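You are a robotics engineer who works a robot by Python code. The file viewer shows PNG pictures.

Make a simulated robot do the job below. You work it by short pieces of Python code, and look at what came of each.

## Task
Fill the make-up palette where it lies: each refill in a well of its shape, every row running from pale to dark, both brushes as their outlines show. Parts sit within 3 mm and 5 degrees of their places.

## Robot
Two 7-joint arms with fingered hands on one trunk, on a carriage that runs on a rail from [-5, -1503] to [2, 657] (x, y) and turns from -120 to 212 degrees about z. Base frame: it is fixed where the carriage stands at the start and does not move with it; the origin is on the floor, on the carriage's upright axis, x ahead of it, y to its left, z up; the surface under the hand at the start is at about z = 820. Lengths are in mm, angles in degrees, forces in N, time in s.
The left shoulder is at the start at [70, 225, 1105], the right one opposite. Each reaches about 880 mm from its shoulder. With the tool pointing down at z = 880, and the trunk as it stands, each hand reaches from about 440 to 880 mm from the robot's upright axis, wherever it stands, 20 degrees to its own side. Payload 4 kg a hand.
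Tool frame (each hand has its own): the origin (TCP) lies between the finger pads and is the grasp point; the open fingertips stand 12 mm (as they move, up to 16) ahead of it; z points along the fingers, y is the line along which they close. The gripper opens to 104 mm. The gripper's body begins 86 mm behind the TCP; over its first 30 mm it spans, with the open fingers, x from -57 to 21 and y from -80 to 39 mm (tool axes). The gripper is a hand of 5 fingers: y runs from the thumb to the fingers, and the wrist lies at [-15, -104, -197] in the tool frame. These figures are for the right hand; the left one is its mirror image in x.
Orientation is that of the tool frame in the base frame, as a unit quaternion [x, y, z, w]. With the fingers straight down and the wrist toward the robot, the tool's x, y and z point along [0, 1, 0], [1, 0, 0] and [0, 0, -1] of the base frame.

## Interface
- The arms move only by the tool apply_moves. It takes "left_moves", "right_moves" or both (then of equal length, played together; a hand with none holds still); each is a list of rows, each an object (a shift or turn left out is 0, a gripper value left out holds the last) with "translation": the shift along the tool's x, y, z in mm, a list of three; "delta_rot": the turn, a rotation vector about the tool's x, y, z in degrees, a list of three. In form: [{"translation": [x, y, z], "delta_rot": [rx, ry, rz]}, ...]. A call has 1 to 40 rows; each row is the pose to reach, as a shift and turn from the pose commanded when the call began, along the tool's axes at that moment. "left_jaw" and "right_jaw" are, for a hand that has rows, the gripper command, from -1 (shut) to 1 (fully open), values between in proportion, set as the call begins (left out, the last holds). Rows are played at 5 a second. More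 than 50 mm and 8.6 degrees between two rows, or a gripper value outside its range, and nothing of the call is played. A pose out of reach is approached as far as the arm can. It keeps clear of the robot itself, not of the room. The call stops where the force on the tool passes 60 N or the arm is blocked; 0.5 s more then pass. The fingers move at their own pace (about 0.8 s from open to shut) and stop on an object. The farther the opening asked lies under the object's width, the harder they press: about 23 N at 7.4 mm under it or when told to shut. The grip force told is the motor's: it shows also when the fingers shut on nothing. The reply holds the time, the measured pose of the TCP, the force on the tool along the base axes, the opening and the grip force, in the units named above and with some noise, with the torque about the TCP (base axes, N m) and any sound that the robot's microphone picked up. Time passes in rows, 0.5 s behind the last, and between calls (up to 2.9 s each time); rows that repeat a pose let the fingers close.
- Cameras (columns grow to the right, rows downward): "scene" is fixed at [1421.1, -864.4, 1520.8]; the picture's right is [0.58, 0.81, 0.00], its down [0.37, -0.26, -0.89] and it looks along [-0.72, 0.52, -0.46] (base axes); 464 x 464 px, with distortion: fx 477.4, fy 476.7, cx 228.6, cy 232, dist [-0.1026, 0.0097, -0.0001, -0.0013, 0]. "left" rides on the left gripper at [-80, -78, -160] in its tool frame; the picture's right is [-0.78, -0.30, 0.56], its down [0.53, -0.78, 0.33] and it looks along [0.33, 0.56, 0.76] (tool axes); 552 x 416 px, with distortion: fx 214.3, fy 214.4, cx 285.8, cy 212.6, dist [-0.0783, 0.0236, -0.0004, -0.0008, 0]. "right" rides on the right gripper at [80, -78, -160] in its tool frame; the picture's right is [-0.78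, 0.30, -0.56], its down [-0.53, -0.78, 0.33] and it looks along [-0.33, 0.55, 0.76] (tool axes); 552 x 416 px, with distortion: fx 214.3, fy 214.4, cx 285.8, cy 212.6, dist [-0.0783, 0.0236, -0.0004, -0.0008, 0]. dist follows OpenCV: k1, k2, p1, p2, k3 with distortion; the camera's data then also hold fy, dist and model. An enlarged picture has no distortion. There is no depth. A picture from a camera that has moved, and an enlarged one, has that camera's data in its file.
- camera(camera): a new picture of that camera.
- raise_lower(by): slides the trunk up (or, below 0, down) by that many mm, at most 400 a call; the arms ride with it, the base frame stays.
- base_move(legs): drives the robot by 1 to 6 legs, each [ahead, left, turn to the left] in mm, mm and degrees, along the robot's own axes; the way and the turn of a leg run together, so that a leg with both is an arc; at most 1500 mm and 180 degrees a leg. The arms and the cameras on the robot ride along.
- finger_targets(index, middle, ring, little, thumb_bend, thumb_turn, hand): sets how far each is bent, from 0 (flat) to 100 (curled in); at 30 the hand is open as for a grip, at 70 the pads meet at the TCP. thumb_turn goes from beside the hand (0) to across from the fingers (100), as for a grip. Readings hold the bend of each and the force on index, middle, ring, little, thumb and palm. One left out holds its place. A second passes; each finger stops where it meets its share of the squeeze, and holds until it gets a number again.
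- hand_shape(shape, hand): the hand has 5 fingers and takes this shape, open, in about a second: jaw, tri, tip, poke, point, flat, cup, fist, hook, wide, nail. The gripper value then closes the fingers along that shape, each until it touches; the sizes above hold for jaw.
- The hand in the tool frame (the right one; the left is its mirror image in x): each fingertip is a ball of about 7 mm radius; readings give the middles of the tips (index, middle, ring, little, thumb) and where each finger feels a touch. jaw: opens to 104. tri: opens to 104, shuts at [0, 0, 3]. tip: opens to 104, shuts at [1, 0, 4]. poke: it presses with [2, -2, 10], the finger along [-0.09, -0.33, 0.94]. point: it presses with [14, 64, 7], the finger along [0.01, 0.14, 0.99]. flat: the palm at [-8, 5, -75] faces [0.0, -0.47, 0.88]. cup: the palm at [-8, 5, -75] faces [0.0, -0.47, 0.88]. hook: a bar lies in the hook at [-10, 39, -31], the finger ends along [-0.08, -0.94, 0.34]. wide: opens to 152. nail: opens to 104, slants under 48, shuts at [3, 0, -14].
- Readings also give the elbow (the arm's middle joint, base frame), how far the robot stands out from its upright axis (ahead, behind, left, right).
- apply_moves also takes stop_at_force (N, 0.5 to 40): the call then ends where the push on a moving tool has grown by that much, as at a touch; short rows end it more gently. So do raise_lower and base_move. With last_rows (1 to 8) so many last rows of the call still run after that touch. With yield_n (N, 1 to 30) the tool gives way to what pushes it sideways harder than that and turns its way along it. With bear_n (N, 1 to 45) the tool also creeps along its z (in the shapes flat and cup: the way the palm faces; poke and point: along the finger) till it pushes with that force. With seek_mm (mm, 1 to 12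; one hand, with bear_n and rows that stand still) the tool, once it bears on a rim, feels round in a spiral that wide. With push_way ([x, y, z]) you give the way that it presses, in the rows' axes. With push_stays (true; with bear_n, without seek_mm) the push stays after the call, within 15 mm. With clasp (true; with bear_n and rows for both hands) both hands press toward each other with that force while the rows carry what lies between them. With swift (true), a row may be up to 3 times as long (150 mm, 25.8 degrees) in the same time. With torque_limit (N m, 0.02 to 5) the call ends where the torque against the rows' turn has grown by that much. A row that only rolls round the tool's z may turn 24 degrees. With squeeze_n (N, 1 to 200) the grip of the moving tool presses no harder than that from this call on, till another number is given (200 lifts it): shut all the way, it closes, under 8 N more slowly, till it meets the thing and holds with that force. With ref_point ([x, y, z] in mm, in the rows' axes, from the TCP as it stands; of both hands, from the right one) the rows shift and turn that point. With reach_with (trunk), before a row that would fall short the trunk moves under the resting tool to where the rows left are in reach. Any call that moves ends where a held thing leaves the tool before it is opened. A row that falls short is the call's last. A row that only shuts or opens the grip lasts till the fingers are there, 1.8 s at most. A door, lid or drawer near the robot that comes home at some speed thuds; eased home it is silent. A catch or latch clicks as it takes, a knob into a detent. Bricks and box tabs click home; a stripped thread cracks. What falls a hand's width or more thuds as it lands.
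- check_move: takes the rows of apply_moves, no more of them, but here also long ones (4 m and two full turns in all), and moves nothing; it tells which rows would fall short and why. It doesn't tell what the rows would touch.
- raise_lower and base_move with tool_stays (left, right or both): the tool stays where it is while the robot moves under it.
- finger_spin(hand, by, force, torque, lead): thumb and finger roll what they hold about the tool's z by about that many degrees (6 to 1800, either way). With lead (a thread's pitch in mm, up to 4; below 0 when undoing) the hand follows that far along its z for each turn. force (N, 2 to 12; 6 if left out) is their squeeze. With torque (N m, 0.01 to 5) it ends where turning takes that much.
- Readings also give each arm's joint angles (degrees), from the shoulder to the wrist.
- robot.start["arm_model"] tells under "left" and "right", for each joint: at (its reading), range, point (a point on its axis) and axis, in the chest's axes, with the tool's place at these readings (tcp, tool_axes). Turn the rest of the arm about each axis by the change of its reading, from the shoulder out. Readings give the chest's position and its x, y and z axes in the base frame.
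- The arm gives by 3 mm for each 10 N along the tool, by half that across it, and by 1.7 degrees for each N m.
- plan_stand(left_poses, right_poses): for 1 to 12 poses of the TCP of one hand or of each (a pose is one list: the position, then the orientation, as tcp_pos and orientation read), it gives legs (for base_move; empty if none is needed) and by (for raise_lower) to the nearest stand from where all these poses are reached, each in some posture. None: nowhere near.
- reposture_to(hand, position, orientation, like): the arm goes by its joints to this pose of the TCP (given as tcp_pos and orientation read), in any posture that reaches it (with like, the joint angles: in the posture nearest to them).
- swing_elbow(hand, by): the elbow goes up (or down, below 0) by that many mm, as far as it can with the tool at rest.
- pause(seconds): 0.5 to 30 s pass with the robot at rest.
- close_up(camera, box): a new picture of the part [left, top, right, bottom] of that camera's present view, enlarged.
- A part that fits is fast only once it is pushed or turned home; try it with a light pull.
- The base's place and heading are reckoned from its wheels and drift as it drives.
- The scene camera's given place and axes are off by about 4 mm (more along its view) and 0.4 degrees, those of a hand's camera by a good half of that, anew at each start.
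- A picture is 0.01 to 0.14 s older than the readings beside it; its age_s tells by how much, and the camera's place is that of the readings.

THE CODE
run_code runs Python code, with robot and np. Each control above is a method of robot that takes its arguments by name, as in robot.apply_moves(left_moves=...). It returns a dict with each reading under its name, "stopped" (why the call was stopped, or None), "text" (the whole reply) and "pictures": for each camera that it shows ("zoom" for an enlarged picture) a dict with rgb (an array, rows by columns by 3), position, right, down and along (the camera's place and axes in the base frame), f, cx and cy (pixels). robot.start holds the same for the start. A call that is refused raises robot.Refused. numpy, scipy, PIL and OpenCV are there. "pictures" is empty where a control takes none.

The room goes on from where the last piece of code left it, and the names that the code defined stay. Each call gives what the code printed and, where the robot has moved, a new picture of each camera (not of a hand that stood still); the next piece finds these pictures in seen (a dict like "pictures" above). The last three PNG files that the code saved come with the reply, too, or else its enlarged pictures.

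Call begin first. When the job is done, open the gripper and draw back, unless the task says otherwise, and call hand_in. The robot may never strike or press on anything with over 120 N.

Request:
begin()

```text
The code runs in /workdir/runs/start0.
time_s: 0.0
left_tcp_pos: [560.2, 327.6, 1099.2]
left_orientation: [0.707, 0.707, 0.001, 0.0]
left_ft_force: [-0.5, 0.4, -0.4]
left_torque: [0.01, 0.0, -0.01]
left_opening: 103.7
left_grasp_force: 0.0
left_shape: jaw
left_bend: [30.0, 30.0, 30.0, 30.0, 30.0, 97.0]
left_finger forces: [0.1, 0.0, 0.1, 0.0, 0.0, 0.0]
left_fingertips: [[-6.6, 58.6, 2.7], [10.9, 59.3, 4.3], [28.0, 60.7, 0.2], [43.6, 57.1, -19.7], [0.4, -58.9, 1.7]]
left_joint angles: [69.0, 43.3, -19.6, 102.0, 53.3, -115.2, 24.9]
left_elbow: [311.6, 455.6, 1028.8]
right_tcp_pos: [602.8, -102.8, 1128.0]
right_orientation: [0.707, 0.707, 0.0, 0.0]
right_ft_force: [0.5, 0.5, 0.0]
right_torque: [0.02, 0.04, 0.02]
right_opening: 103.4
right_grasp_force: 0.1
right_shape: jaw
right_bend: [30.0, 30.0, 30.0, 30.0, 30.0, 97.0]
right_finger forces: [0.1, 0.1, 0.1, 0.0, 0.0, 0.0]
right_fingertips: [[6.0, 59.1, 2.7], [-11.0, 59.1, 3.1], [-28.3, 59.4, 0.0], [-42.5, 56.8, -18.8], [-0.5, -58.4, 1.6]]
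right_joint angles: [85.5, 18.2, -42.3, 90.8, 46.5, -115.2, 45.3]
right_elbow: [395.5, -316.3, 1092.6]
trunk travel left (down, up): [-600.0, 340.0]
robot x, y, heading: [-1.3, -0.8, -0.0]
stands out: [678.0, 228.0, 878.0, 1723.0]
chest position: [-0.6, -0.9, 1105.3]
chest axes: [[1.0, 0.0, 0.0], [0.0, 1.0, 0.0], [0.0, 0.0, 1.0]]
at 0 s; pictures: scene, right, left
```

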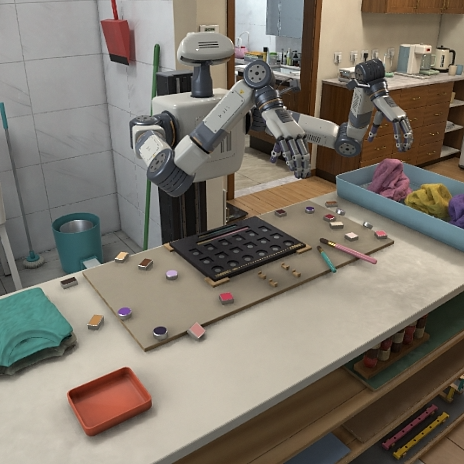

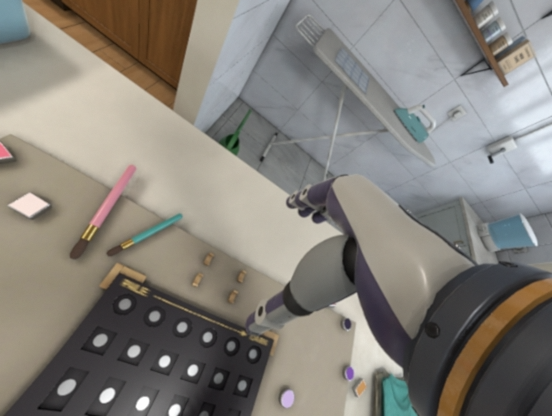

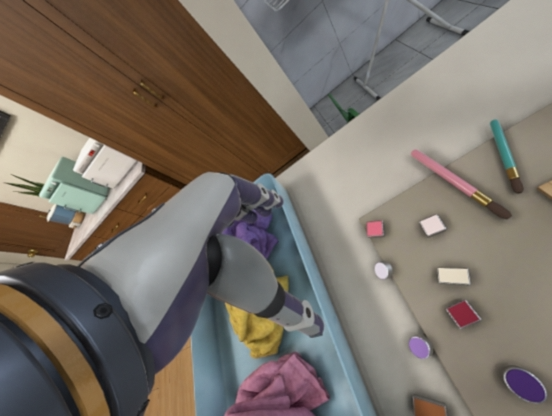

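```python
import numpy as np, cv2, pickle
from PIL import Image
print(robot.start.keys())
for k,v in robot.start['pictures'].items():
    print(k,{a:(b if a!='rgb' else b.shape) for a,b in v.items()})
print(robot.start['arm_model'])
r=robot.close_up(camera='scene',box=[150,190,320,310])
print({a:(b if a!='rgb' else b.shape) for a,b in r['pictures']['zoom'].items()})
r=robot.close_up(camera='scene',box=[50,230,250,370])
r=robot.close_up(camera='scene',box=[260,180,410,300])
```

```text
dict_keys(['stopped', 'text', 'time_s', 'left_tcp_pos', 'left_orientation', 'left_ft_force', 'left_torque', 'left_opening', 'left_grasp_force', 'left_shape', 'left_bend', 'left_finger forces', 'left_fingertips', 'left_joint angles', 'left_elbow', 'right_tcp_pos', 'right_orientation', 'right_ft_force', 'right_torque', 'right_opening', 'right_grasp_force', 'right_shape', 'right_bend', 'right_finger forces', 'right_fingertips', 'right_joint angles', 'right_elbow', 'trunk travel left (down, up)', 'robot x, y, heading', 'stands out', 'chest position', 'chest axes', 'pictures', 'arm_model'])
scene {'position': array([1421.1, -864.4, 1520.8]), 'right': array([0.5796, 0.8149, 0.    ]), 'down': array([ 0.3722, -0.2647, -0.8896]), 'along': array([-0.725 ,  0.5156, -0.4567]), 'f': 477.4, 'cx': 228.6, 'cy': 232.0, 'fy': 476.7, 'dist': array([-1.026e-01,  9.700e-03, -1.000e-04, -1.300e-03,  0.000e+00]), 'model': 'radial', 'age_s': 0.039, 'rgb': (464, 464, 3)}
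right {'position': array([ 524.3,  -22.5, 1287.1]), 'right': array([ 0.295 , -0.7768,  0.5563]), 'down': array([-0.7779, -0.5334, -0.3322]), 'along': array([ 0.5548, -0.3348, -0.7617]), 'f': 214.3, 'cx': 285.8, 'cy': 212.6, 'fy': 214.4, 'dist': array([-0.0783,  0.0236, -0.0004, -0.0008,  0.    ]), 'model': 'radial', 'age_s': 0.028, 'rgb': (416, 552, 3)}
left {'position': array([ 481.7,  247.2, 1259.4]), 'right': array([-0.2967, -0.7758, -0.5569]), 'down': array([-0.7773,  0.535 , -0.3311]), 'along': array([ 0.5548,  0.3346, -0.7618]), 'f': 214.3, 'cx': 285.8, 'cy': 212.6, 'fy': 214.4, 'dist': array([-0.0783,  0.0236, -0.0004, -0.0008,  0.    ]), 'model': 'radial', 'age_s': 0.046, 'rgb': (416, 552, 3)}
{'left': {'at': [68.95, 43.28, -19.6, 101.96, 53.27, -115.15, 24.9], 'range': [[-66.0, 170.0], [-23.0, 147.0], [-147.0, 147.0], [2.0, 144.0], [-164.0, 164.0], [-115.0, 115.0], [-172.0, 172.0]], 'point': [[70.0, 155.0, 0.0], [70.0, 225.0, 0.0], [139.3, 294.9, -26.7], [312.0, 453.2, -72.9], [368.6, 426.6, 10.6], [455.7, 343.7, 192.0], [488.8, 343.7, 148.0]], 'axis': [[0.0, -1.0, 0.0], [0.3591, 0.0, 0.9333], [-0.6794, -0.6856, 0.2614], [0.4823, -0.6858, -0.545], [-0.4001, 0.381, -0.8335], [-0.3362, -0.9071, -0.2533], [-0.6017, -0.0001, 0.7987]], 'slides': [False, False, False, False, False, False, False], 'tcp': [560.1, 328.7, -5.3], 'tool_axes': [[-0.0002, 1.0, 0.0], [1.0, 0.0002, -0.0002], [-0.0002, 0.0, -1.0]]}, 'right': {'at': [85.54, 18.17, -42.29, 90.82, 46.53, -115.17, 45.34], 'range': [[-66.0, 170.0], [-23.0, 147.0], [-147.0, 147.0], [2.0, 144.0], [-164.0, 164.0], [-115.0, 115.0], [-172.0, 172.0]], 'point': [[70.0, -155.0, 0.0], [70.0, -225.0, 0.0], [166.6, -256.8, -7.5], [397.4, -318.3, -10.7], [442.3, -258.4, 62.0], [497.4, -118.3, 219.1], [530.5, -118.4, 175.2]], 'axis':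 [[0.0, -1.0, 0.0], [-0.0778, 0.0, -0.997], [0.9472, -0.3119, -0.0739], [-0.1777, -0.7029, 0.6888], [0.2532, 0.6437, 0.7222], [0.5679, -0.7033, 0.4277], [0.6012, -0.0005, -0.7991]], 'slides': [False, False, False, False, False, False, False], 'tcp': [601.7, -103.4, 21.8], 'tool_axes': [[0.0007, 1.0, -0.0001], [1.0, -0.0007, -0.0008], [-0.0008, -0.0001, -1.0]]}}
{'position': array([1421.1, -864.4, 1520.8]), 'right': array([0.5796, 0.8149, 0.    ]), 'down': array([ 0.3722, -0.2647, -0.8896]), 'along': array([-0.725 ,  0.5156, -0.4567]), 'f': 1294.9, 'cx': 214.1, 'cy': 182.6, 'age_s': 0.039, 'rgb': (464, 464, 3)}
at 0 s; pictures: 002_zoom.png, 003_zoom.png, 004_zoom.png
```

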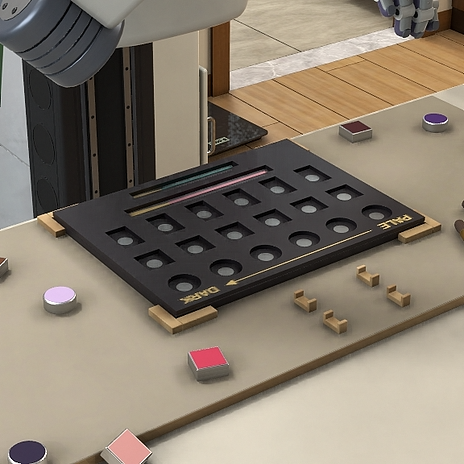

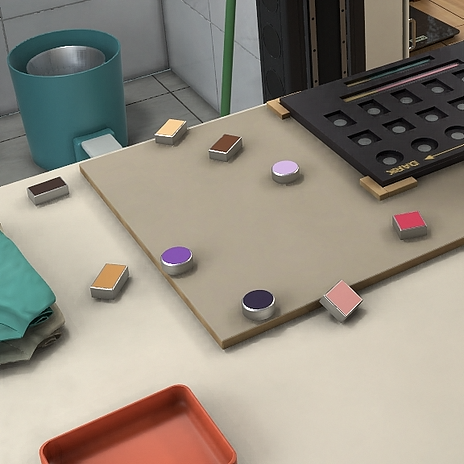

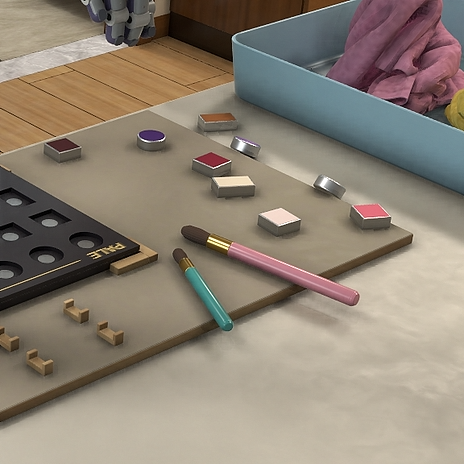

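```python
from scipy.spatial.transform import Rotation as Rot
import time
def proj(pic,P):
    P=np.asarray(P,float)
    d=P-pic['position']
    x=d@pic['right'];y=d@pic['down'];z=d@pic['along']
    a=x/z;b=y/z
    if 'dist' in pic:
        k1,k2,p1,p2,k3=pic['dist']
        r2=a*a+b*b
        s=1+k1*r2+k2*r2**2+k3*r2**3
        a,b=a*s+2*p1*a*b+p2*(r2+2*a*a), b*s+p1*(r2+2*b*b)+2*p2*a*b
    u=pic['f']*a+pic['cx']; v=pic.get('fy',pic['f'])*b+pic['cy']
    bad=z<=1
    u=np.where(bad,-1e4,u);v=np.where(bad,-1e4,v)
    return np.stack([u,v],-1)
def ray(pic,uv):
    uv=np.asarray(uv,float).reshape(-1,2)
    K=np.array([[pic['f'],0,pic['cx']],[0,pic.get('fy',pic['f']),pic['cy']],[0,0,1]])
    if 'dist' in pic:
        n=cv2.undistortPointsIter(uv.reshape(-1,1,2),K,np.array(pic['dist']),None,None,(3,50,1e-9)).reshape(-1,2)
    else:
        n=(uv-K[:2,2])/np.array([K[0,0],K[1,1]])
    d=n[:,:1]*pic['right']+n[:,1:]*pic['down']+pic['along']
    return d/np.linalg.norm(d,axis=1,keepdims=True)
def hit(pic,uv,z):
    d=ray(pic,uv);t=(z-pic['position'][2])/d[:,2]
    return pic['position']+d*t[:,None]
def ortho(pic,x0,x1,y0,y1,z,s=2,grid=50,name=None):
    # picture: up = +x, left = +y
    H=int((x1-x0)*s);W=int((y1-y0)*s)
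    X=x1-(np.arange(H)+.5)/s;Y=y1-(np.arange(W)+.5)/s
    XX,YY=np.meshgrid(X,Y,indexing='ij')
    uv=proj(pic,np.stack([XX,YY,np.full_like(XX,z)],-1)).astype(np.float32)
    im=cv2.remap(pic['rgb'],uv[...,0],uv[...,1],cv2.INTER_CUBIC)
    if grid:
        im=im.copy()
        for x in np.arange(np.ceil(x0/grid)*grid,x1,grid):
            r=int((x1-x)*s); cv2.line(im,(0,r),(8,r),(255,255,0),1); cv2.putText(im,str(int(x)),(10,r+4),0,0.4,(255,255,0),1)
            for y in np.arange(np.ceil(y0/grid)*grid,y1,grid):
                c=int((y1-y)*s); cv2.drawMarker(im,(c,r),(0,255,0),cv2.MARKER_CROSS,5,1)
        for y in np.arange(np.ceil(y0/grid)*grid,y1,grid):
            c=int((y1-y)*s); cv2.line(im,(c,0),(c,8),(255,255,0),1); cv2.putText(im,str(int(y)),(c-12,20),0,0.4,(255,255,0),1)
    if name: Image.fromarray(im).save(name)
    return im
S0=robot.start['pictures']
ortho(S0['scene'],300,850,-600,500,830,1,name='a.png')
ortho(S0['right'],300,850,-600,500,830,1,name='b.png')
ortho(S0['left'],300,850,-600,500,830,1,name='c.png')
```

```text
at 0 s; pictures: a.png, b.png, c.png
```

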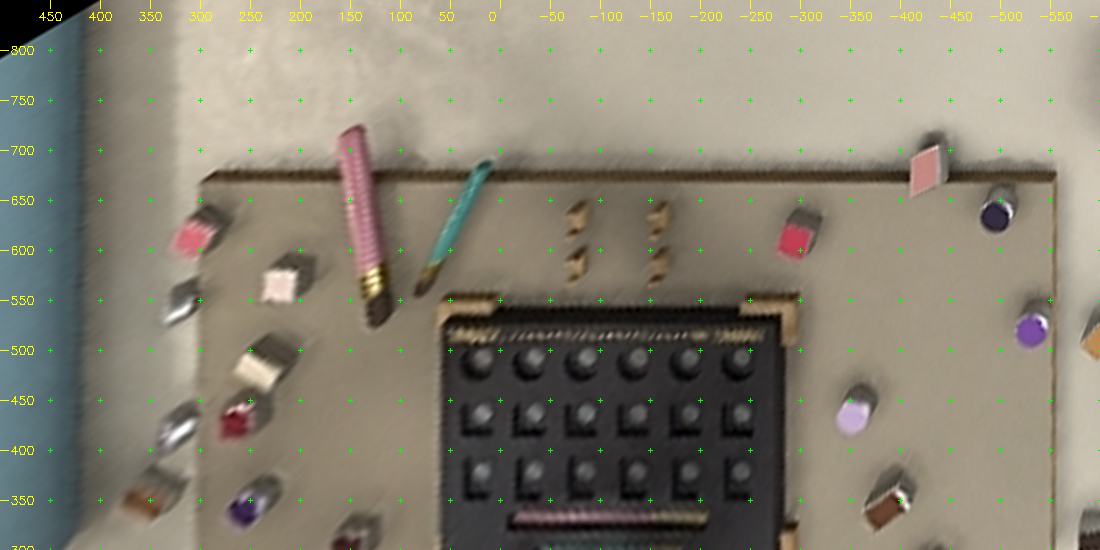

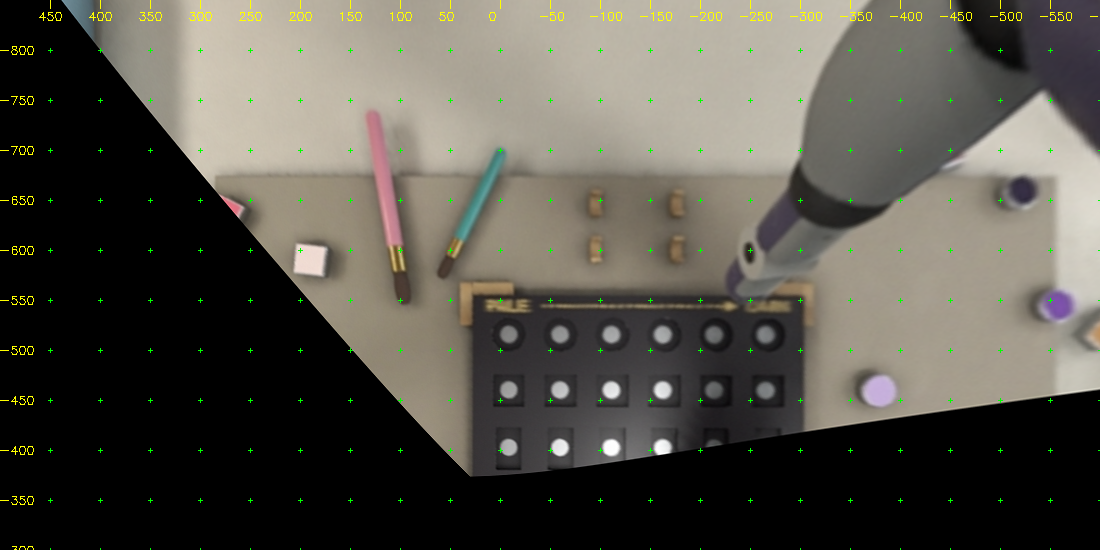

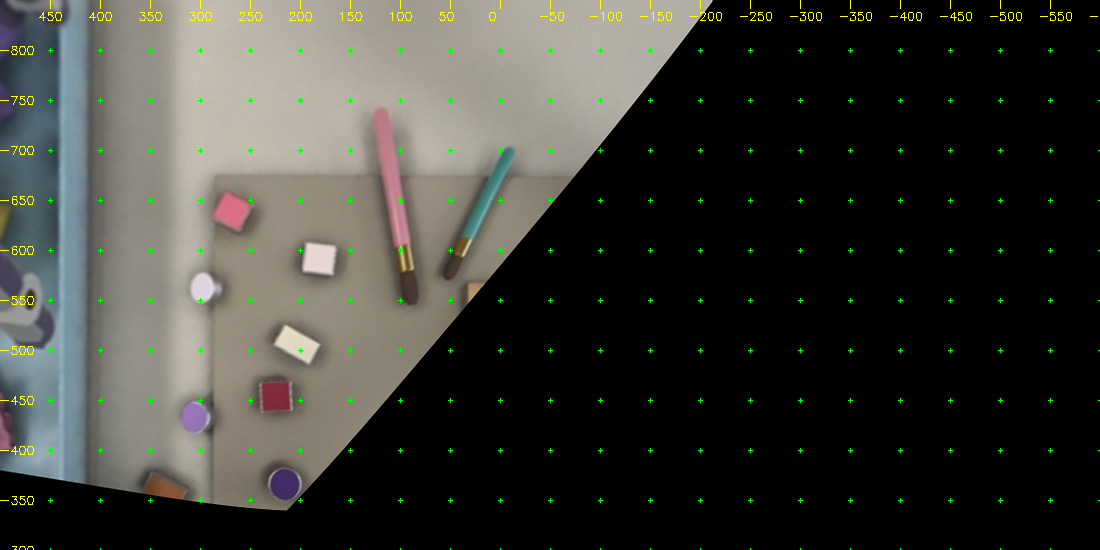

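```python
from scipy.optimize import least_squares
AM=robot.start['arm_model']
def fk(hand,q,full=False):
    m=AM[hand]; R=np.eye(3); t=np.zeros(3); pts=[]
    for i in range(7):
        a=np.array(m['axis'][i]);a=a/np.linalg.norm(a);p=np.array(m['point'][i])
        pts.append(R@p+t)
        Ri=Rot.from_rotvec(a*np.radians(q[i]-m['at'][i])).as_matrix()
        t=t+R@(p-Ri@p); R=R@Ri
    P=R@np.array(m['tcp'])+t; RR=R@np.array(m['tool_axes']).T
    return (P,RR,np.array(pts)) if full else (P,RR)
def Rdown(yaw):  # yaw: direction of tool y in base (0 = +x)
    return Rot.from_euler('z',yaw,degrees=True).as_matrix()@np.array([[0,1,0],[1,0,0],[0,0,-1.]]).T
def ik(hand,P,R,q0=None,margin=0):
    m=AM[hand];rg=np.array(m['range'])
    lo=rg[:,0]+margin;hi=rg[:,1]-margin
    q0=np.clip(m['at'] if q0 is None else q0,lo+.1,hi-.1)
    def f(q):
        p,r=fk(hand,q)
        return np.r_[p-P,Rot.from_matrix(r@R.T).as_rotvec()*300,(q-q0)*0.003]
    s=least_squares(f,q0,bounds=(lo,hi),max_nfev=60)
    return s.x,np.linalg.norm(s.fun[:6])
ST=dict(robot.start)
def upd(r):
    for k,v in r.items():
        if k not in('pictures',): ST[k]=v
    return r
def pose(h):
    return np.array(ST[h+'_tcp_pos'],float),Rot.from_quat(ST[h+'_orientation']).as_matrix()
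def mkrows(p0,R0,wps,step=40,astep=7):
    rows=[];pa,Ra=p0,R0
    for (p,R) in wps:
        p=np.asarray(p,float)
        rv=Rot.from_matrix(Ra.T@R).as_rotvec()
        n=int(max(1,np.ceil(np.linalg.norm(p-pa)/step),np.ceil(np.degrees(np.linalg.norm(rv))/astep)))
        for i in range(1,n+1):
            pi=pa+(p-pa)*i/n;Ri=Ra@Rot.from_rotvec(rv*i/n).as_matrix()
            rows.append({'translation':[float(v) for v in R0.T@(pi-p0)],'delta_rot':[float(v) for v in np.degrees(Rot.from_matrix(R0.T@Ri).as_rotvec())]})
        pa,Ra=p,R
    return rows
p0,R0=pose('right')
for tgt in [(500,-130,950),(400,-130,900),(400,-260,850),(400,-10,850),(340,-130,850)]:
    r=robot.check_move(right_moves=mkrows(p0,R0,[(tgt,Rdown(0))]))
    print(tgt,r['text'])
t=time.time()
for z in [-250,-350,-450]:
  for tgt in [(340,-130),(400,-10),(400,-260),(400,-500),(520,-10),(520,-260),(650,-520)]:
    ok=[]
    q=None
    for yaw in range(-90,181,30):
        q,e=ik('right',np.array([*tgt,z]),Rdown(yaw),q,5)
        if e<1: ok.append(yaw)
    print(z,tgt,ok)
print(time.time()-t)
```

```text
(500, -130, 950) every row is in reach
right fingertips at the last pose, as now bent (base frame): [[557.0, -125.0, 946.0], [558.0, -142.0, 945.0], [558.0, -159.0, 949.0], [556.0, -174.0, 968.0], [440.0, -131.0, 947.0]]
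(400, -130, 900) right hand would fall short: row 8 (row 8: joint 4 at its end (1 is at the shoulder); short by 7.0 mm and 0.0 degrees; the last pose is in reach with the trunk moved by -50.0 mm; with reach_with the robot looks for a place from which the rows are in reach)
right fingertips at the last pose, as now bent (base frame): [[457.0, -125.0, 896.0], [458.0, -142.0, 895.0], [458.0, -159.0, 899.0], [456.0, -174.0, 918.0], [340.0, -130.0, 897.0]]
(400, -260, 850) right hand would fall short: row 10 (row 10: joint 4 at its end (1 is at the shoulder); short by 17.0 mm and 0.0 degrees; the last pose is in reach with the trunk moved by 50.0 mm; with reach_with the robot looks for a place from which the rows are in reach)
right fingertips at the last pose, as now bent (base frame): [[457.0, -255.0, 846.0], [458.0, -272.0, 845.0], [458.0, -289.0, 849.0], [456.0, -304.0, 868.0], [340.0, -260.0, 847.0]]
(400, -10, 850) every row is in reach
right fingertips at the last pose, as now bent (base frame): [[457.0, -5.0, 846.0], [458.0, -22.0, 845.0], [458.0, -39.0, 849.0], [456.0, -54.0, 868.0], [340.0, -10.0, 847.0]]
(340, -130, 850) right hand would fall short: row 8, 9, 10 (row 8: joint 4 at its end (1 is at the shoulder); short by 14.0 mm and 0.0 degrees; the last pose is in reach with the trunk moved by 150.0 mm; with reach_with the robot looks for a place from which the rows are in reach)
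right fingertips at the last pose, as now bent (base frame): [[397.0, -125.0, 846.0], [398.0, -142.0, 845.0], [398.0, -159.0, 849.0], [396.0, -174.0, 868.0], [280.0, -130.0, 847.0]]
-250 (340, -130) [90, 120, 150, 180]
-250 (400, -10) [-60, -30, 0, 30, 60, 90, 120, 150, 180]
-250 (400, -260) [-60, 30, 60, 90, 120, 150, 180]
-250 (400, -500) [-90, -60, -30, 0, 30, 60, 90, 120, 150, 180]
-250 (520, -10) [-90, -60, -30, 0, 30, 60, 90, 120, 150, 180]
-250 (520, -260) [-90, -60, -30, 0, 30, 60, 90, 120, 150, 180]
-250 (650, -520) [-90, -60, -30, 0, 30]
-350 (340, -130) [60, 90, 120, 150, 180]
-350 (400, -10) [-60, -30, 0, 30, 60, 90, 120, 150, 180]
-350 (400, -260) [-60, -30, 0, 30, 60, 90, 120, 150, 180]
-350 (400, -500) [-90, -60, -30, 0, 30, 60, 90]
-350 (520, -10) [-90, -60, -30, 0, 30, 60, 90, 120, 150, 180]
-350 (520, -260) [-90, -60, -30, 0, 30, 60, 90, 120, 150, 180]
-350 (650, -520) [-90, -60, -30, 0, 30]
-450 (340, -130) [-60, -30, 0, 30, 60, 90, 120, 150, 180]
-450 (400, -10) [-60, -30, 0, 30, 60, 90, 120, 150, 180]
-450 (400, -260) [-90, -60, -30, 0, 30, 60, 90, 120, 150, 180]
-450 (400, -500) [-90, -60, -30, 0, 30, 60, 90, 120, 150, 180]
-450 (520, -10) [-90, -60, -30, 0, 30, 60, 90, 120, 150, 180]
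-450 (520, -260) [-90, -60, -30, 0, 30, 60, 90, 120, 150, 180]
-450 (650, -520) [-90, -60, -30, 0]
49.02921438217163
at 0 s; pictures: scene
```

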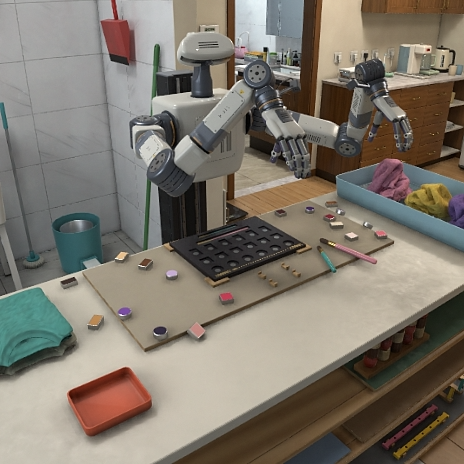

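```python
def rod(a,th):
    K=np.array([[0,-a[2],a[1]],[a[2],0,-a[0]],[-a[1],a[0],0]])
    return np.eye(3)+np.sin(th)*K+(1-np.cos(th))*K@K
_M={h:dict(ax=[np.array(a)/np.linalg.norm(a) for a in AM[h]['axis']],pt=np.array(AM[h]['point']),at=np.array(AM[h]['at']),rg=np.array(AM[h]['range']),tcp=np.array(AM[h]['tcp']),R=np.array(AM[h]['tool_axes']).T) for h in AM}
def fkj(h,q):
    m=_M[h];R=np.eye(3);t=np.zeros(3);pts=[];axs=[]
    for i in range(7):
        a=m['ax'][i];p=m['pt'][i]
        pts.append(R@p+t);axs.append(R@a)
        Ri=rod(a,np.radians(q[i]-m['at'][i]))
        t=t+R@(p-Ri@p);R=R@Ri
    P=R@m['tcp']+t;pts=np.array(pts);axs=np.array(axs)
    J=np.r_[np.cross(axs,P-pts).T,axs.T*300]*np.pi/180
    return P,R@m['R'],J,pts
def ik(h,P,R,q0=None,margin=3,it=60):
    m=_M[h];lo=m['rg'][:,0]+margin;hi=m['rg'][:,1]-margin
    q=np.clip(m['at'] if q0 is None else np.array(q0,float),lo,hi)
    for k in range(it):
        p,r,J,pts=fkj(h,q)
        e=np.r_[P-p,Rot.from_matrix(R@r.T).as_rotvec()*300]
        if np.linalg.norm(e)<0.2:break
        free=np.ones(7,bool)
        for _ in range(3):
            Jf=J*free
            dq=Jf.T@np.linalg.solve(Jf@Jf.T+0.05*np.eye(6),e)
            b=((q<=lo+1e-6)&(dq<0))|((q>=hi-1e-6)&(dq>0))
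            if not (b&free).any():break
            free&=~b
        dq*=min(1,15/max(1e-9,np.abs(dq).max()))
        q=np.clip(q+dq,lo,hi)
    return q,np.linalg.norm(e)
def yawof(R): return np.degrees(np.arctan2(R[1,1],R[0,1]))
def brief(h):
    p,R=pose(h)
    print(h,'p',p.round(1),'yaw %.1f'%yawof(R),'z',R[:,2].round(3),'F',ST[h+'_ft_force'],'open',ST[h+'_opening'],'gf',ST[h+'_grasp_force'],'q',ST[h+'_joint angles'],'elb',ST[h+'_elbow'],'chest',ST['chest position'],'stop',ST['stopped'])
def go(h,wps,step=40,astep=7,hold=0,check=True,**kw):
    p0,R0=pose(h)
    rows=mkrows(p0,R0,wps,step,astep)
    rows+= [rows[-1]]*hold
    assert len(rows)<=40,len(rows)
    if check:
        c=robot.check_move(**{h+'_moves':rows})
        if 'every row is in reach' not in c['text']:
            raise RuntimeError(c['text'])
    if 'jaw' in kw: kw[h+'_jaw']=kw.pop('jaw')
    r=upd(robot.apply_moves(**{h+'_moves':rows},**kw))
    if r['stopped']: print('STOPPED',r['stopped'])
    return r
r=upd(robot.raise_lower(by=180))
print(r['text'])
r=go('right',[((480,-170,1060),Rdown(0))],hold=2)
brief('right')
print(r['text']); print(r['pictures'].keys())
```

```text
time_s: 2.8
left_tcp_pos: [561.8, 328.7, 1279.2]
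left_orientation: [0.707, 0.707, 0.0, -0.001]
left_ft_force: [-0.6, 0.0, -0.1]
left_torque: [-0.02, 0.05, 0.01]
left_opening: 103.7
left_grasp_force: 0.0
left_shape: jaw
left_bend: [30.0, 30.0, 30.0, 30.0, 30.0, 97.0]
left_finger forces: [0.0, 0.0, 0.0, 0.1, 0.1, 0.0]
left_fingertips: [[-6.6, 58.6, 2.7], [10.9, 59.3, 4.3], [28.0, 60.7, 0.2], [43.6, 57.1, -19.7], [0.4, -58.9, 1.7]]
left_joint angles: [69.5, 43.3, -19.9, 101.6, 53.5, -115.2, 24.9]
left_elbow: [316.3, 451.8, 1211.3]
right_tcp_pos: [601.2, -103.2, 1307.5]
right_orientation: [0.708, 0.707, -0.001, 0.0]
right_ft_force: [-0.3, 0.1, 0.0]
right_torque: [-0.03, -0.04, -0.01]
right_opening: 103.4
right_grasp_force: 0.1
right_shape: jaw
right_bend: [30.0, 30.0, 30.0, 30.0, 30.0, 97.0]
right_finger forces: [0.0, 0.0, 0.0, 0.0, 0.0, 0.0]
right_fingertips: [[6.0, 59.1, 2.7], [-11.0, 59.1, 3.1], [-28.3, 59.4, 0.0], [-42.5, 56.8, -18.8], [-0.5, -58.4, 1.6]]
right_joint angles: [86.0, 18.2, -42.4, 90.5, 46.9, -115.2, 45.4]
right_elbow: [398.1, -320.4, 1274.8]
trunk travel left (down, up): [-780.0, 160.0]
robot x, y, heading: [-1.3, -0.8, -0.0]
stands out: [678.0, 228.0, 878.0, 1723.0]
chest position: [0.5, -0.9, 1281.3]
chest axes: [[1.0, 0.0, -0.0005], [0.0, 1.0, -0.0001], [0.0005, 0.0001, 1.0]]
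right p [ 479.7 -167.8 1058.4] yaw 0.0 z [ 0.  0. -1.] F [0.6, -0.3, 0.4] open 103.5 gf 0.1 q [63.0, 51.7, -65.4, 131.2, 43.8, -91.3, 70.3] elb [275.9, -476.8, 1186.8] chest [1.7, -0.8, 1283.0] stop None
time_s: 5.0
left_tcp_pos: [561.5, 328.9, 1279.7]
left_orientation: [0.707, 0.707, 0.001, 0.0]
left_ft_force: [-0.3, -0.6, -0.1]
left_mean force: [-0.18, -0.02, -0.2]
left_torque: [0.0, 0.02, -0.02]
left_opening: 103.7
left_grasp_force: 0.0
left_shape: jaw
left_bend: [30.0, 30.0, 30.0, 30.0, 30.0, 97.0]
left_finger forces: [0.1, 0.1, 0.1, 0.0, 0.0, 0.0]
left_fingertips: [[-6.6, 58.6, 2.7], [10.9, 59.3, 4.3], [28.0, 60.7, 0.2], [43.6, 57.1, -19.7], [0.4, -58.9, 1.7]]
left_joint angles: [69.3, 43.4, -19.9, 101.8, 53.5, -115.0, 25.0]
left_elbow: [311.0, 452.3, 1211.0]
right_tcp_pos: [479.7, -167.8, 1058.4]
right_orientation: [0.707, 0.707, 0.0, 0.0]
right_ft_force: [0.6, -0.3, 0.4]
right_mean force: [-0.04, -0.15, -0.2]
right_torque: [0.01, -0.02, 0.0]
right_opening: 103.5
right_grasp_force: 0.1
right_shape: jaw
right_bend: [30.0, 30.0, 30.0, 30.0, 30.0, 97.0]
right_finger forces: [0.0, 0.0, 0.0, 0.0, 0.0, 0.0]
right_fingertips: [[6.0, 59.1, 2.7], [-11.0, 59.1, 3.1], [-28.3, 59.4, 0.0], [-42.5, 56.8, -18.8], [-0.5, -58.4, 1.6]]
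right_joint angles: [63.0, 51.7, -65.4, 131.2, 43.8, -91.3, 70.3]
right_elbow: [275.9, -476.8, 1186.8]
right joints allow a turn about the tool's z of: [90.0, -240.0]
trunk travel left (down, up): [-780.0, 160.0]
robot x, y, heading: [-1.3, -0.8, -0.0]
stands out: [637.0, 228.0, 878.0, 1723.0]
chest position: [1.7, -0.8, 1283.0]
chest axes: [[1.0, 0.0, -0.0002], [0.0, 1.0, -0.0002], [0.0002, 0.0002, 1.0]]
dict_keys([])
at 5 s; pictures: scene, right, left
```

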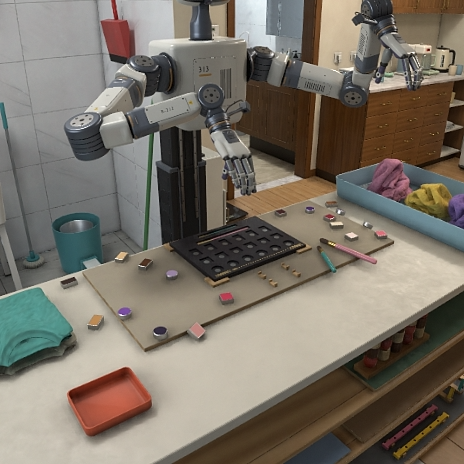

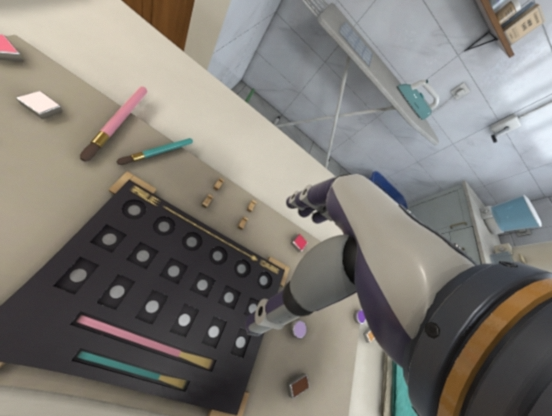

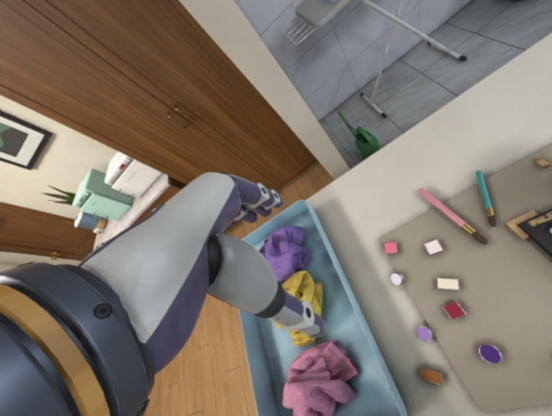

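```python
def cam(c):
    r=upd(robot.camera(camera=c)); return r['pictures'][c]
def zoom(c,box):
    r=robot.close_up(camera=c,box=[float(b) for b in box]); return r['pictures']['zoom']
pa=cam('right')
z1=zoom('right',[30,170,300,416])
print({a:(b if a!='rgb' else b.shape) for a,b in z1.items()})
print({a:(b if a!='rgb' else b.shape) for a,b in pa.items()})
Image.fromarray(z1['rgb']).save('a.png')
ortho(z1,270,580,-330,60,836,2.5,name='b.png')
```

```text
{'position': array([ 401.4,  -87.5, 1219.4]), 'right': array([ 0.2963, -0.7759,  0.5571]), 'down': array([-0.7775, -0.5347, -0.3311]), 'along': array([ 0.5547, -0.3351, -0.7616]), 'f': 340.7, 'cx': 480.5, 'cy': 71.9, 'age_s': 0.041, 'rgb': (417, 552, 3)}
{'position': array([ 401.4,  -87.5, 1219.4]), 'right': array([ 0.2963, -0.7759,  0.5571]), 'down': array([-0.7775, -0.5347, -0.3311]), 'along': array([ 0.5547, -0.3351, -0.7616]), 'f': 214.3, 'cx': 285.8, 'cy': 212.6, 'fy': 214.4, 'dist': array([-0.0783,  0.0236, -0.0004, -0.0008,  0.    ]), 'model': 'radial', 'age_s': 0.041, 'rgb': (416, 552, 3)}
at 5 s; pictures: a.png, b.png
```

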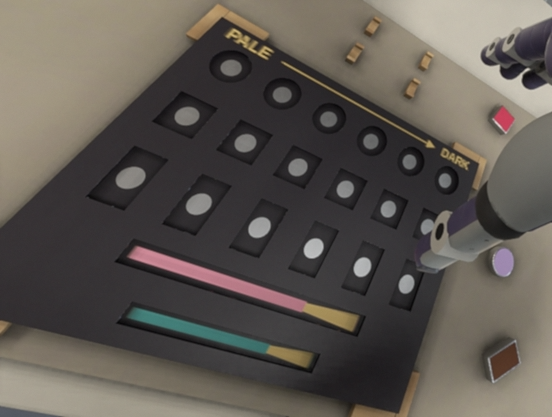

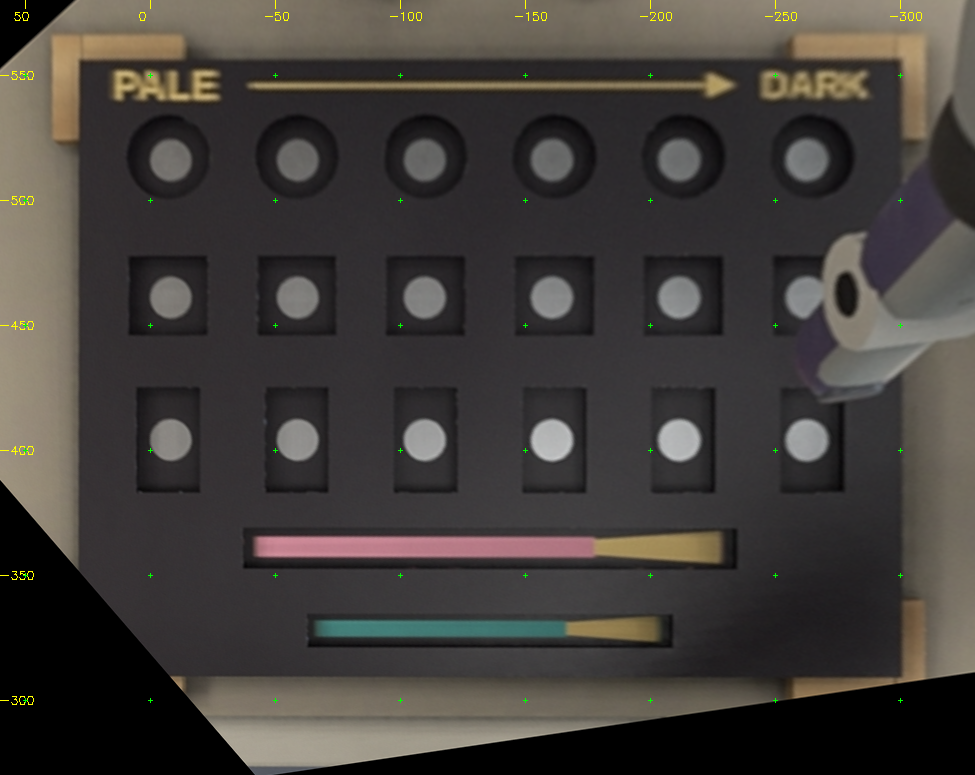

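```python
def look(c,pts,pic=None,pad=8,minw=92):
    """zoom on world points"""
    if pic is None: pic=cam(c)
    uv=proj(pic,np.asarray(pts,float).reshape(-1,3))
    H,W=pic['rgb'].shape[:2]
    lo=uv.min(0)-pad;hi=uv.max(0)+pad
    cx,cy=(lo+hi)/2; w=max(hi[0]-lo[0],(hi[1]-lo[1])*W/H,minw); w=min(w,W); hh=w*H/W
    cx=np.clip(cx,w/2,W-w/2);cy=np.clip(cy,hh/2,H-hh/2)
    z=zoom(c,[cx-w/2,cy-hh/2,cx+w/2,cy+hh/2])
    z=dict(z); z['cam']=c
    if c!='scene': z['tcp']=pose(c)
    return z
WY=-7.5-51.3*np.arange(6); WX=np.array([517,461.5,404])
DISC=np.array([[x,y,830.] for x in WX for y in WY])
views=[]
def calview(h):
    pic=cam(h)
    out=[]
    for idx in ([0,1,2,6,7,8,12,13,14],[3,4,5,9,10,11,15,16,17]):
        z=look(h,DISC[idx],pic,pad=18); z['idx']=idx; out.append(z)
    views.extend(out); return out
r=upd(robot.hand_shape(shape='tri',hand='right')); print(r['right_fingertips'],r['right_bend'])
calview('right')
ps=[]
for i in range(6):
    r=upd(robot.pause(seconds=0.5)); ps.append(r['right_tcp_pos']+r['right_orientation'] if isinstance(r['right_tcp_pos'],list) else np.r_[r['right_tcp_pos'],r['right_orientation']])
print(np.array(ps))
for p,yaw in [((470,-230,980),0),((480,-230,1000),40),((470,-190,1000),80)]:
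    go('right',[(p,Rdown(yaw))],hold=2); brief('right'); o=calview('right')
Image.fromarray(o[0]['rgb']).save('a.png');Image.fromarray(o[1]['rgb']).save('b.png')
```

```text
[[8.1, 58.0, 2.9], [-9.0, 59.3, 3.5], [-24.3, -7.1, -52.4], [-35.2, -8.8, -55.5], [-0.5, -58.4, 1.6]] [31.0, 30.0, 93.0, 92.0, 30.0, 97.0]
[[ 4.7970e+02 -1.6800e+02  1.0589e+03  7.0700e-01  7.0700e-01  0.0000e+00
   0.0000e+00]
 [ 4.7970e+02 -1.6800e+02  1.0589e+03  7.0700e-01  7.0700e-01  0.0000e+00
   0.0000e+00]
 [ 4.7970e+02 -1.6800e+02  1.0588e+03  7.0700e-01  7.0700e-01 -1.0000e-03
   0.0000e+00]
 [ 4.7980e+02 -1.6800e+02  1.0589e+03  7.0700e-01  7.0700e-01  0.0000e+00
   0.0000e+00]
 [ 4.7980e+02 -1.6800e+02  1.0589e+03  7.0700e-01  7.0700e-01  0.0000e+00
   0.0000e+00]
 [ 4.7980e+02 -1.6800e+02  1.0589e+03  7.0700e-01  7.0700e-01  0.0000e+00
   0.0000e+00]]
right p [ 471.2 -232.8  980.1] yaw -0.0 z [-0.001 -0.001 -1.   ] F [-0.2, -0.2, -1.0] open 101.9 gf 0.0 q [50.9, 64.1, -67.9, 129.8, 35.1, -73.8, 67.5] elb [203.9, -522.2, 1187.3] chest [1.4, -1.3, 1283.0] stop None
right p [ 481.3 -228.7 1000.1] yaw 39.9 z [ 0.006  0.004 -1.   ] F [0.3, 0.2, 0.4] open 101.9 gf 0.1 q [58.4, 70.1, -69.9, 121.2, 68.3, -50.3, 12.6] elb [186.7, -536.6, 1217.5] chest [1.7, -1.1, 1282.6] stop None
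right p [ 466.7 -190.4 1000.9] yaw 80.0 z [-0.    -0.002 -1.   ] F [0.6, 0.4, -0.7] open 101.9 gf 0.1 q [62.3, 61.5, -70.6, 110.2, 98.7, -59.4, -39.8] elb [229.7, -515.0, 1205.3] chest [-0.4, -0.9, 1283.6] stop None
at 14 s; pictures: scene, right, a.png, b.png
```

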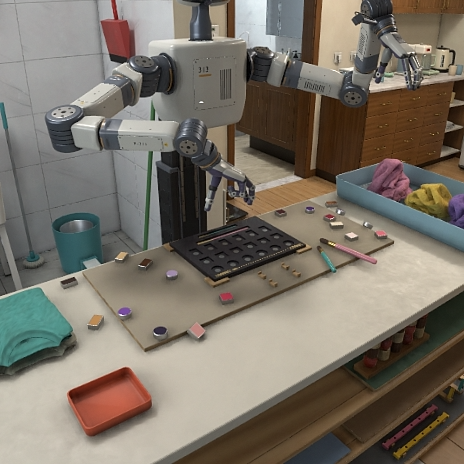

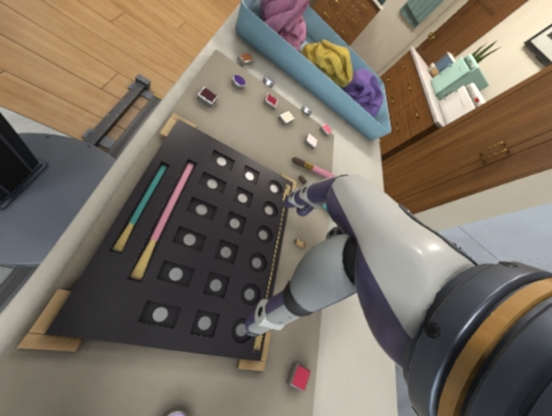

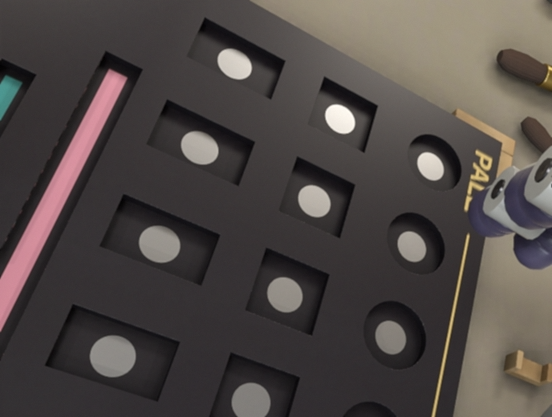

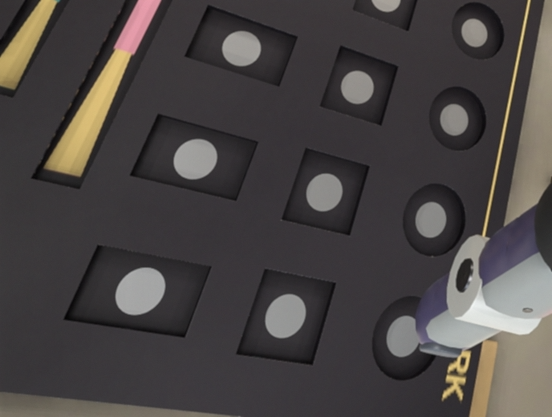

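```python
for p,yaw in [((480,-110,960),80),((520,-220,950),30),((520,-150,1000),-35),((470,-200,940),-10)]:
    try:
        go('right',[(p,Rdown(yaw))],hold=2); brief('right'); o=calview('right')
    except RuntimeError as e: print(e)
def patch(pic,c,half,z,s):
    return ortho(pic,c[0]-half,c[0]+half,c[1]-half,c[1]+half,z,s,grid=0)
def px2w(rc,c,half,s,z):  # (col,row) in patch -> world
    rc=np.asarray(rc,float)
    return np.stack([c[0]+half-(rc[...,1]+.5)/s,c[1]+half-(rc[...,0]+.5)/s,np.full(rc.shape[:-1],z)],-1)
def find_disc(pic,c,s=6,half=17):
    uv=proj(pic,np.array(c)+np.array([[12,0,0],[-12,0,0],[0,12,0],[0,-12,0]]))
    H,W=pic['rgb'].shape[:2]
    if (uv<1).any() or (uv[:,0]>W-2).any() or (uv[:,1]>H-2).any(): return None
    im=patch(pic,c,half,c[2],s); g=cv2.GaussianBlur(im.astype(np.float32).mean(2),(0,0),1)
    n=g.shape[0]
    fg=np.median(g[n//2-12:n//2+12,n//2-12:n//2+12]); bg=np.percentile(g,45)
    if fg-bg<20: return None
    m=(g>(fg+bg)/2).astype(np.uint8)
    cs,_=cv2.findContours(m,cv2.RETR_EXTERNAL,cv2.CHAIN_APPROX_NONE)
    for k in cs:
        if cv2.pointPolygonTest(k,(n//2,n//2),False)>0:
            k=k[:,0,:].astype(float)
            A=np.c_[2*k,np.ones(len(k))];sol=np.linalg.lstsq(A,(k**2).sum(1),rcond=None)[0]
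            ce=sol[:2];rr=np.linalg.norm(k-ce,axis=1)
            if rr.std()/s<0.22 and 7<rr.mean()/s<10: return px2w(ce,c,half,s,c[2]),rr.mean()/s
    return None
def collect(views):
    obs=[]
    for vi,z in enumerate(views):
        for i in range(18):
            f=find_disc(z,DISC[i])
            if f is not None: obs.append((vi,i,proj(z,f[0]),f[1]))
    return obs
obs=collect(views); print(len(obs),np.mean([o[3] for o in obs]))
def corrected(pic,par):
    # par: rotvec(deg) in camera axes, shift in camera axes
    C=np.c_[pic['right'],pic['down'],pic['along']]
    u,_,vt=np.linalg.svd(C);C=u@vt
    C2=C@Rot.from_rotvec(np.radians(par[:3])).as_matrix()
    q=dict(pic);q['position']=pic['position']+C@par[3:6];q['right'],q['down'],q['along']=C2.T
    return q
def grid(g):
    x0,y0,z0,th,py,dx1,dx2=g
    L=np.array([[x,-py*(j-2.5)] for x in (dx1,0,-dx2) for j in range(6)])
    c,s=np.cos(np.radians(th)),np.sin(np.radians(th))
    return np.c_[x0+c*L[:,0]-s*L[:,1],y0+s*L[:,0]+c*L[:,1],np.full(18,z0)]
def res(x,views=views,obs=obs):
    G=grid(x[6:13]);cv=[corrected(v,x[:6]) for v in views]
    return np.concatenate([(proj(cv[vi],G[i])-uv)/cv[vi]['f']*300 for vi,i,uv,_ in obs]+[x[:3]*0.2,x[3:6]*0.02])
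s=least_squares(res,np.r_[np.zeros(6),461.5,-136,830,0,51.3,56,57.5])
print(s.x.round(3)); e=s.fun[:-6].reshape(-1,2); print('rms',e.std(0))
for vi in range(len(views)):
    k=[j for j,o in enumerate(obs) if o[0]==vi]
    if k: print(vi,len(k),e[k].mean(0).round(2),e[k].std(0).round(2))
```

```text
right p [ 481.3 -109.2  960. ] yaw 79.8 z [-0.002 -0.002 -1.   ] F [-0.5, -0.5, 0.4] open 101.9 gf 0.0 q [60.6, 48.4, -74.2, 106.4, 87.3, -55.9, -30.1] elb [284.3, -464.6, 1170.5] chest [-0.4, -1.1, 1283.6] stop None
right p [ 521.  -221.9  949.5] yaw 30.3 z [-0.003  0.006 -1.   ] F [-0.5, -0.8, 0.1] open 101.9 gf 0.1 q [53.3, 61.8, -70.2, 112.9, 55.3, -49.7, 24.8] elb [216.9, -516.0, 1181.6] chest [0.8, -0.3, 1284.6] stop None
right p [ 518.7 -148.9  997.9] yaw -35.2 z [ 0.005  0.003 -1.   ] F [-1.0, -0.2, -0.2] open 101.9 gf 0.1 q [55.4, 32.8, -66.2, 115.5, 26.6, -112.6, 95.9] elb [318.3, -395.1, 1121.9] chest [0.6, -0.7, 1284.6] stop None
right p [ 472.2 -200.3  941.5] yaw -9.7 z [-0.007 -0.011 -1.   ] F [-0.3, 0.5, -0.1] open 101.9 gf 0.0 q [47.2, 53.7, -70.8, 126.8, 24.7, -84.4, 79.5] elb [235.4, -487.7, 1141.1] chest [-0.2, 1.2, 1285.5] stop None
141 8.38304742636157
[ 3.07000e-01  2.17000e-01  7.53000e-01  4.28070e+01 -2.41880e+01
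 -5.80090e+01  4.63050e+02 -1.33489e+02  9.21343e+02 -5.49000e-01
  4.96850e+01  5.38370e+01  5.55200e+01]
rms [0.6454268  0.78519836]
0 11 [ 0.4  -0.77] [0.13 0.22]
1 10 [ 0.24 -0.81] [0.15 0.13]
2 10 [ 0.61 -1.28] [0.21 0.23]
3 10 [ 0.89 -1.06] [0.23 0.16]
4 10 [-0.97  0.68] [0.15 0.37]
5 9 [-0.91 -0.04] [0.09 0.16]
6 2 [-0.32  1.15] [0.05 0.05]
7 7 [-0.19  1.08] [0.09 0.08]
8 9 [ 0.42 -0.57] [0.26 0.2 ]
9 6 [ 1.11 -0.65] [0.26 0.16]
10 9 [-0.65  0.64] [0.21 0.36]
11 10 [-0.68  0.53] [0.31 0.31]
12 11 [-0.3   0.75] [0.16 0.27]
13 9 [-0.34  0.56] [0.22 0.09]
14 9 [0.5  0.43] [0.29 0.29]
15 9 [0.02 0.33] [0.2  0.14]
at 21 s; pictures: scene, right, 057_zoom.png, 061_zoom.png, 062_zoom.png
```

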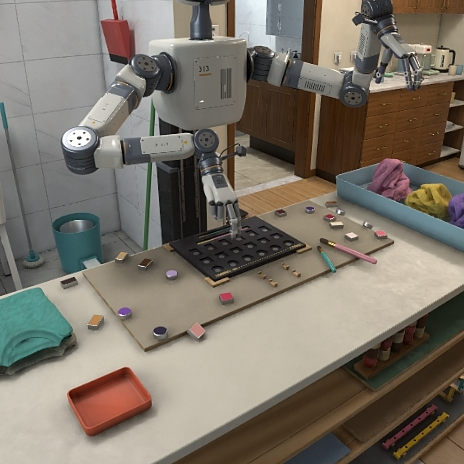

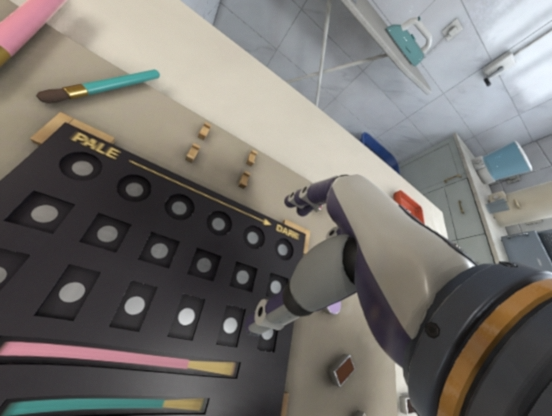

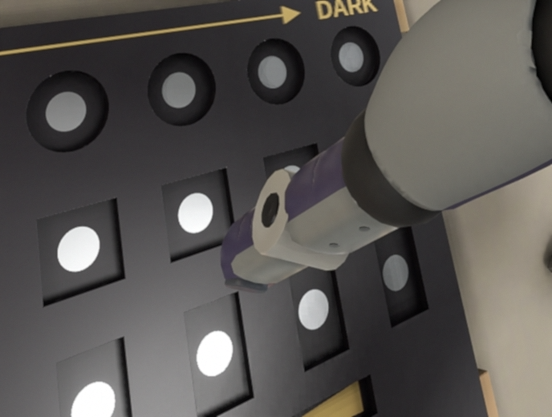

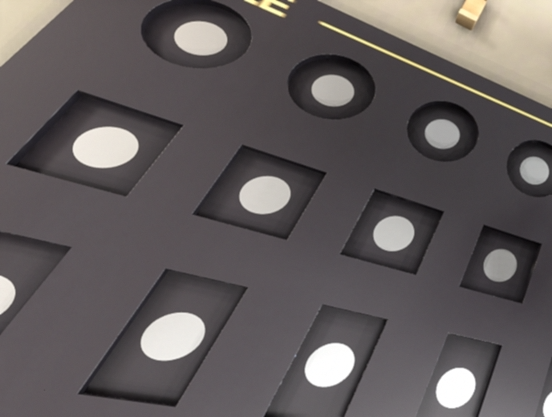

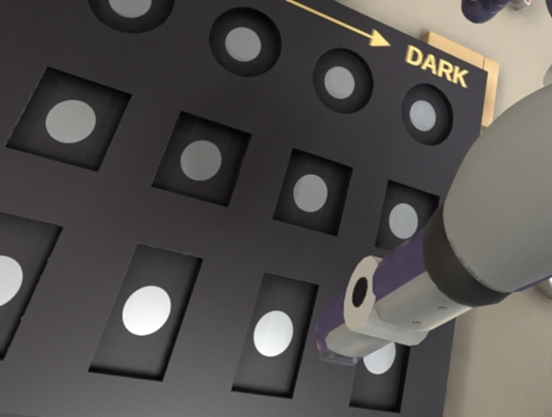

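```python
def fitcal(views,obs,verbose=True):
    nv=len(views)//2
    def res(x):
        G=grid(x[6:13]);pv=x[13:].reshape(nv,6)
        cv=[corrected(v,x[:6]+pv[k//2]) for k,v in enumerate(views)]
        return np.concatenate([(proj(cv[vi],G[i])-uv)/cv[vi]['f']*300/0.1 for vi,i,uv,_ in obs]+[x[:3]/0.25,x[3:6]/2.2,(pv[:,:3]/0.1).ravel(),(pv[:,3:]/0.6).ravel()])
    s=least_squares(res,np.r_[np.zeros(6),461.5,-136,830,0,51.3,56,57.5,np.zeros(6*nv)])
    e=s.fun[:2*len(obs)].reshape(-1,2)*0.1
    sd=np.sqrt(np.diag(np.linalg.inv(s.jac.T@s.jac)))
    if verbose:
        print(s.x[:13].round(3));print(sd[:13].round(3));print('rms',e.std(0));print(s.x[13:].reshape(nv,6).round(2))
    return s.x
X=fitcal(views,obs)
for v in views[::2]:
    p,R=v['tcp'];print((R.T@(v['position']-p)).round(2),(R.T@v['along']).round(4),(R.T@v['right']).round(4))
```

```text
[-6.10000e-02 -2.35000e-01  1.40000e-01  1.13500e+00 -1.25100e+00
  1.16500e+00  4.62273e+02 -1.33616e+02  8.43441e+02 -1.15000e-01
  4.98840e+01  5.38530e+01  5.58660e+01]
[0.112 0.077 0.151 1.298 0.877 1.708 0.426 0.43  2.499 0.195 0.194 0.211
 0.218]
rms [0.0343423  0.03796813]
[[ 0.1   0.06  0.03  0.04 -0.68  0.44]
 [ 0.03  0.09 -0.02  1.23 -0.95 -0.75]
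 [-0.02 -0.09  0.01 -0.55  0.17  0.34]
 [-0.04 -0.04  0.01 -0.2   0.4  -0.04]
 [ 0.06 -0.07 -0.    0.34 -0.82 -0.43]
 [-0.06 -0.02  0.02  0.26  0.65 -0.09]
 [-0.04 -0.02 -0.02 -0.35  0.89  0.25]
 [-0.04  0.04 -0.01 -0.68  0.26  0.38]]
[  80.29  -78.41 -160.9 ] [-0.3346  0.555   0.7616] [-0.7754  0.2972 -0.5573]
[  81.07  -78.33 -159.2 ] [-0.3321  0.5557  0.7621] [-0.7775  0.2962 -0.5548]
[  80.88  -76.79 -162.24] [-0.3344  0.5546  0.7619] [-0.7754  0.2975 -0.557 ]
[  78.59  -75.69 -160.46] [-0.3338  0.5561  0.7612] [-0.7756  0.297  -0.5571]
[  79.62  -77.74 -158.79] [-0.3337  0.5569  0.7606] [-0.7751  0.2969 -0.5576]
[  82.36  -76.43 -160.45] [-0.3323  0.5561  0.7618] [-0.7761  0.2977 -0.5558]
[  81.92  -77.36 -162.18] [-0.336   0.5565  0.7599] [-0.7742  0.2962 -0.5594]
[  80.17  -78.22 -161.99] [-0.3329  0.5558  0.7618] [-0.7773  0.2957 -0.5554]
at 21 s; pictures: none, as the robot has not moved
```

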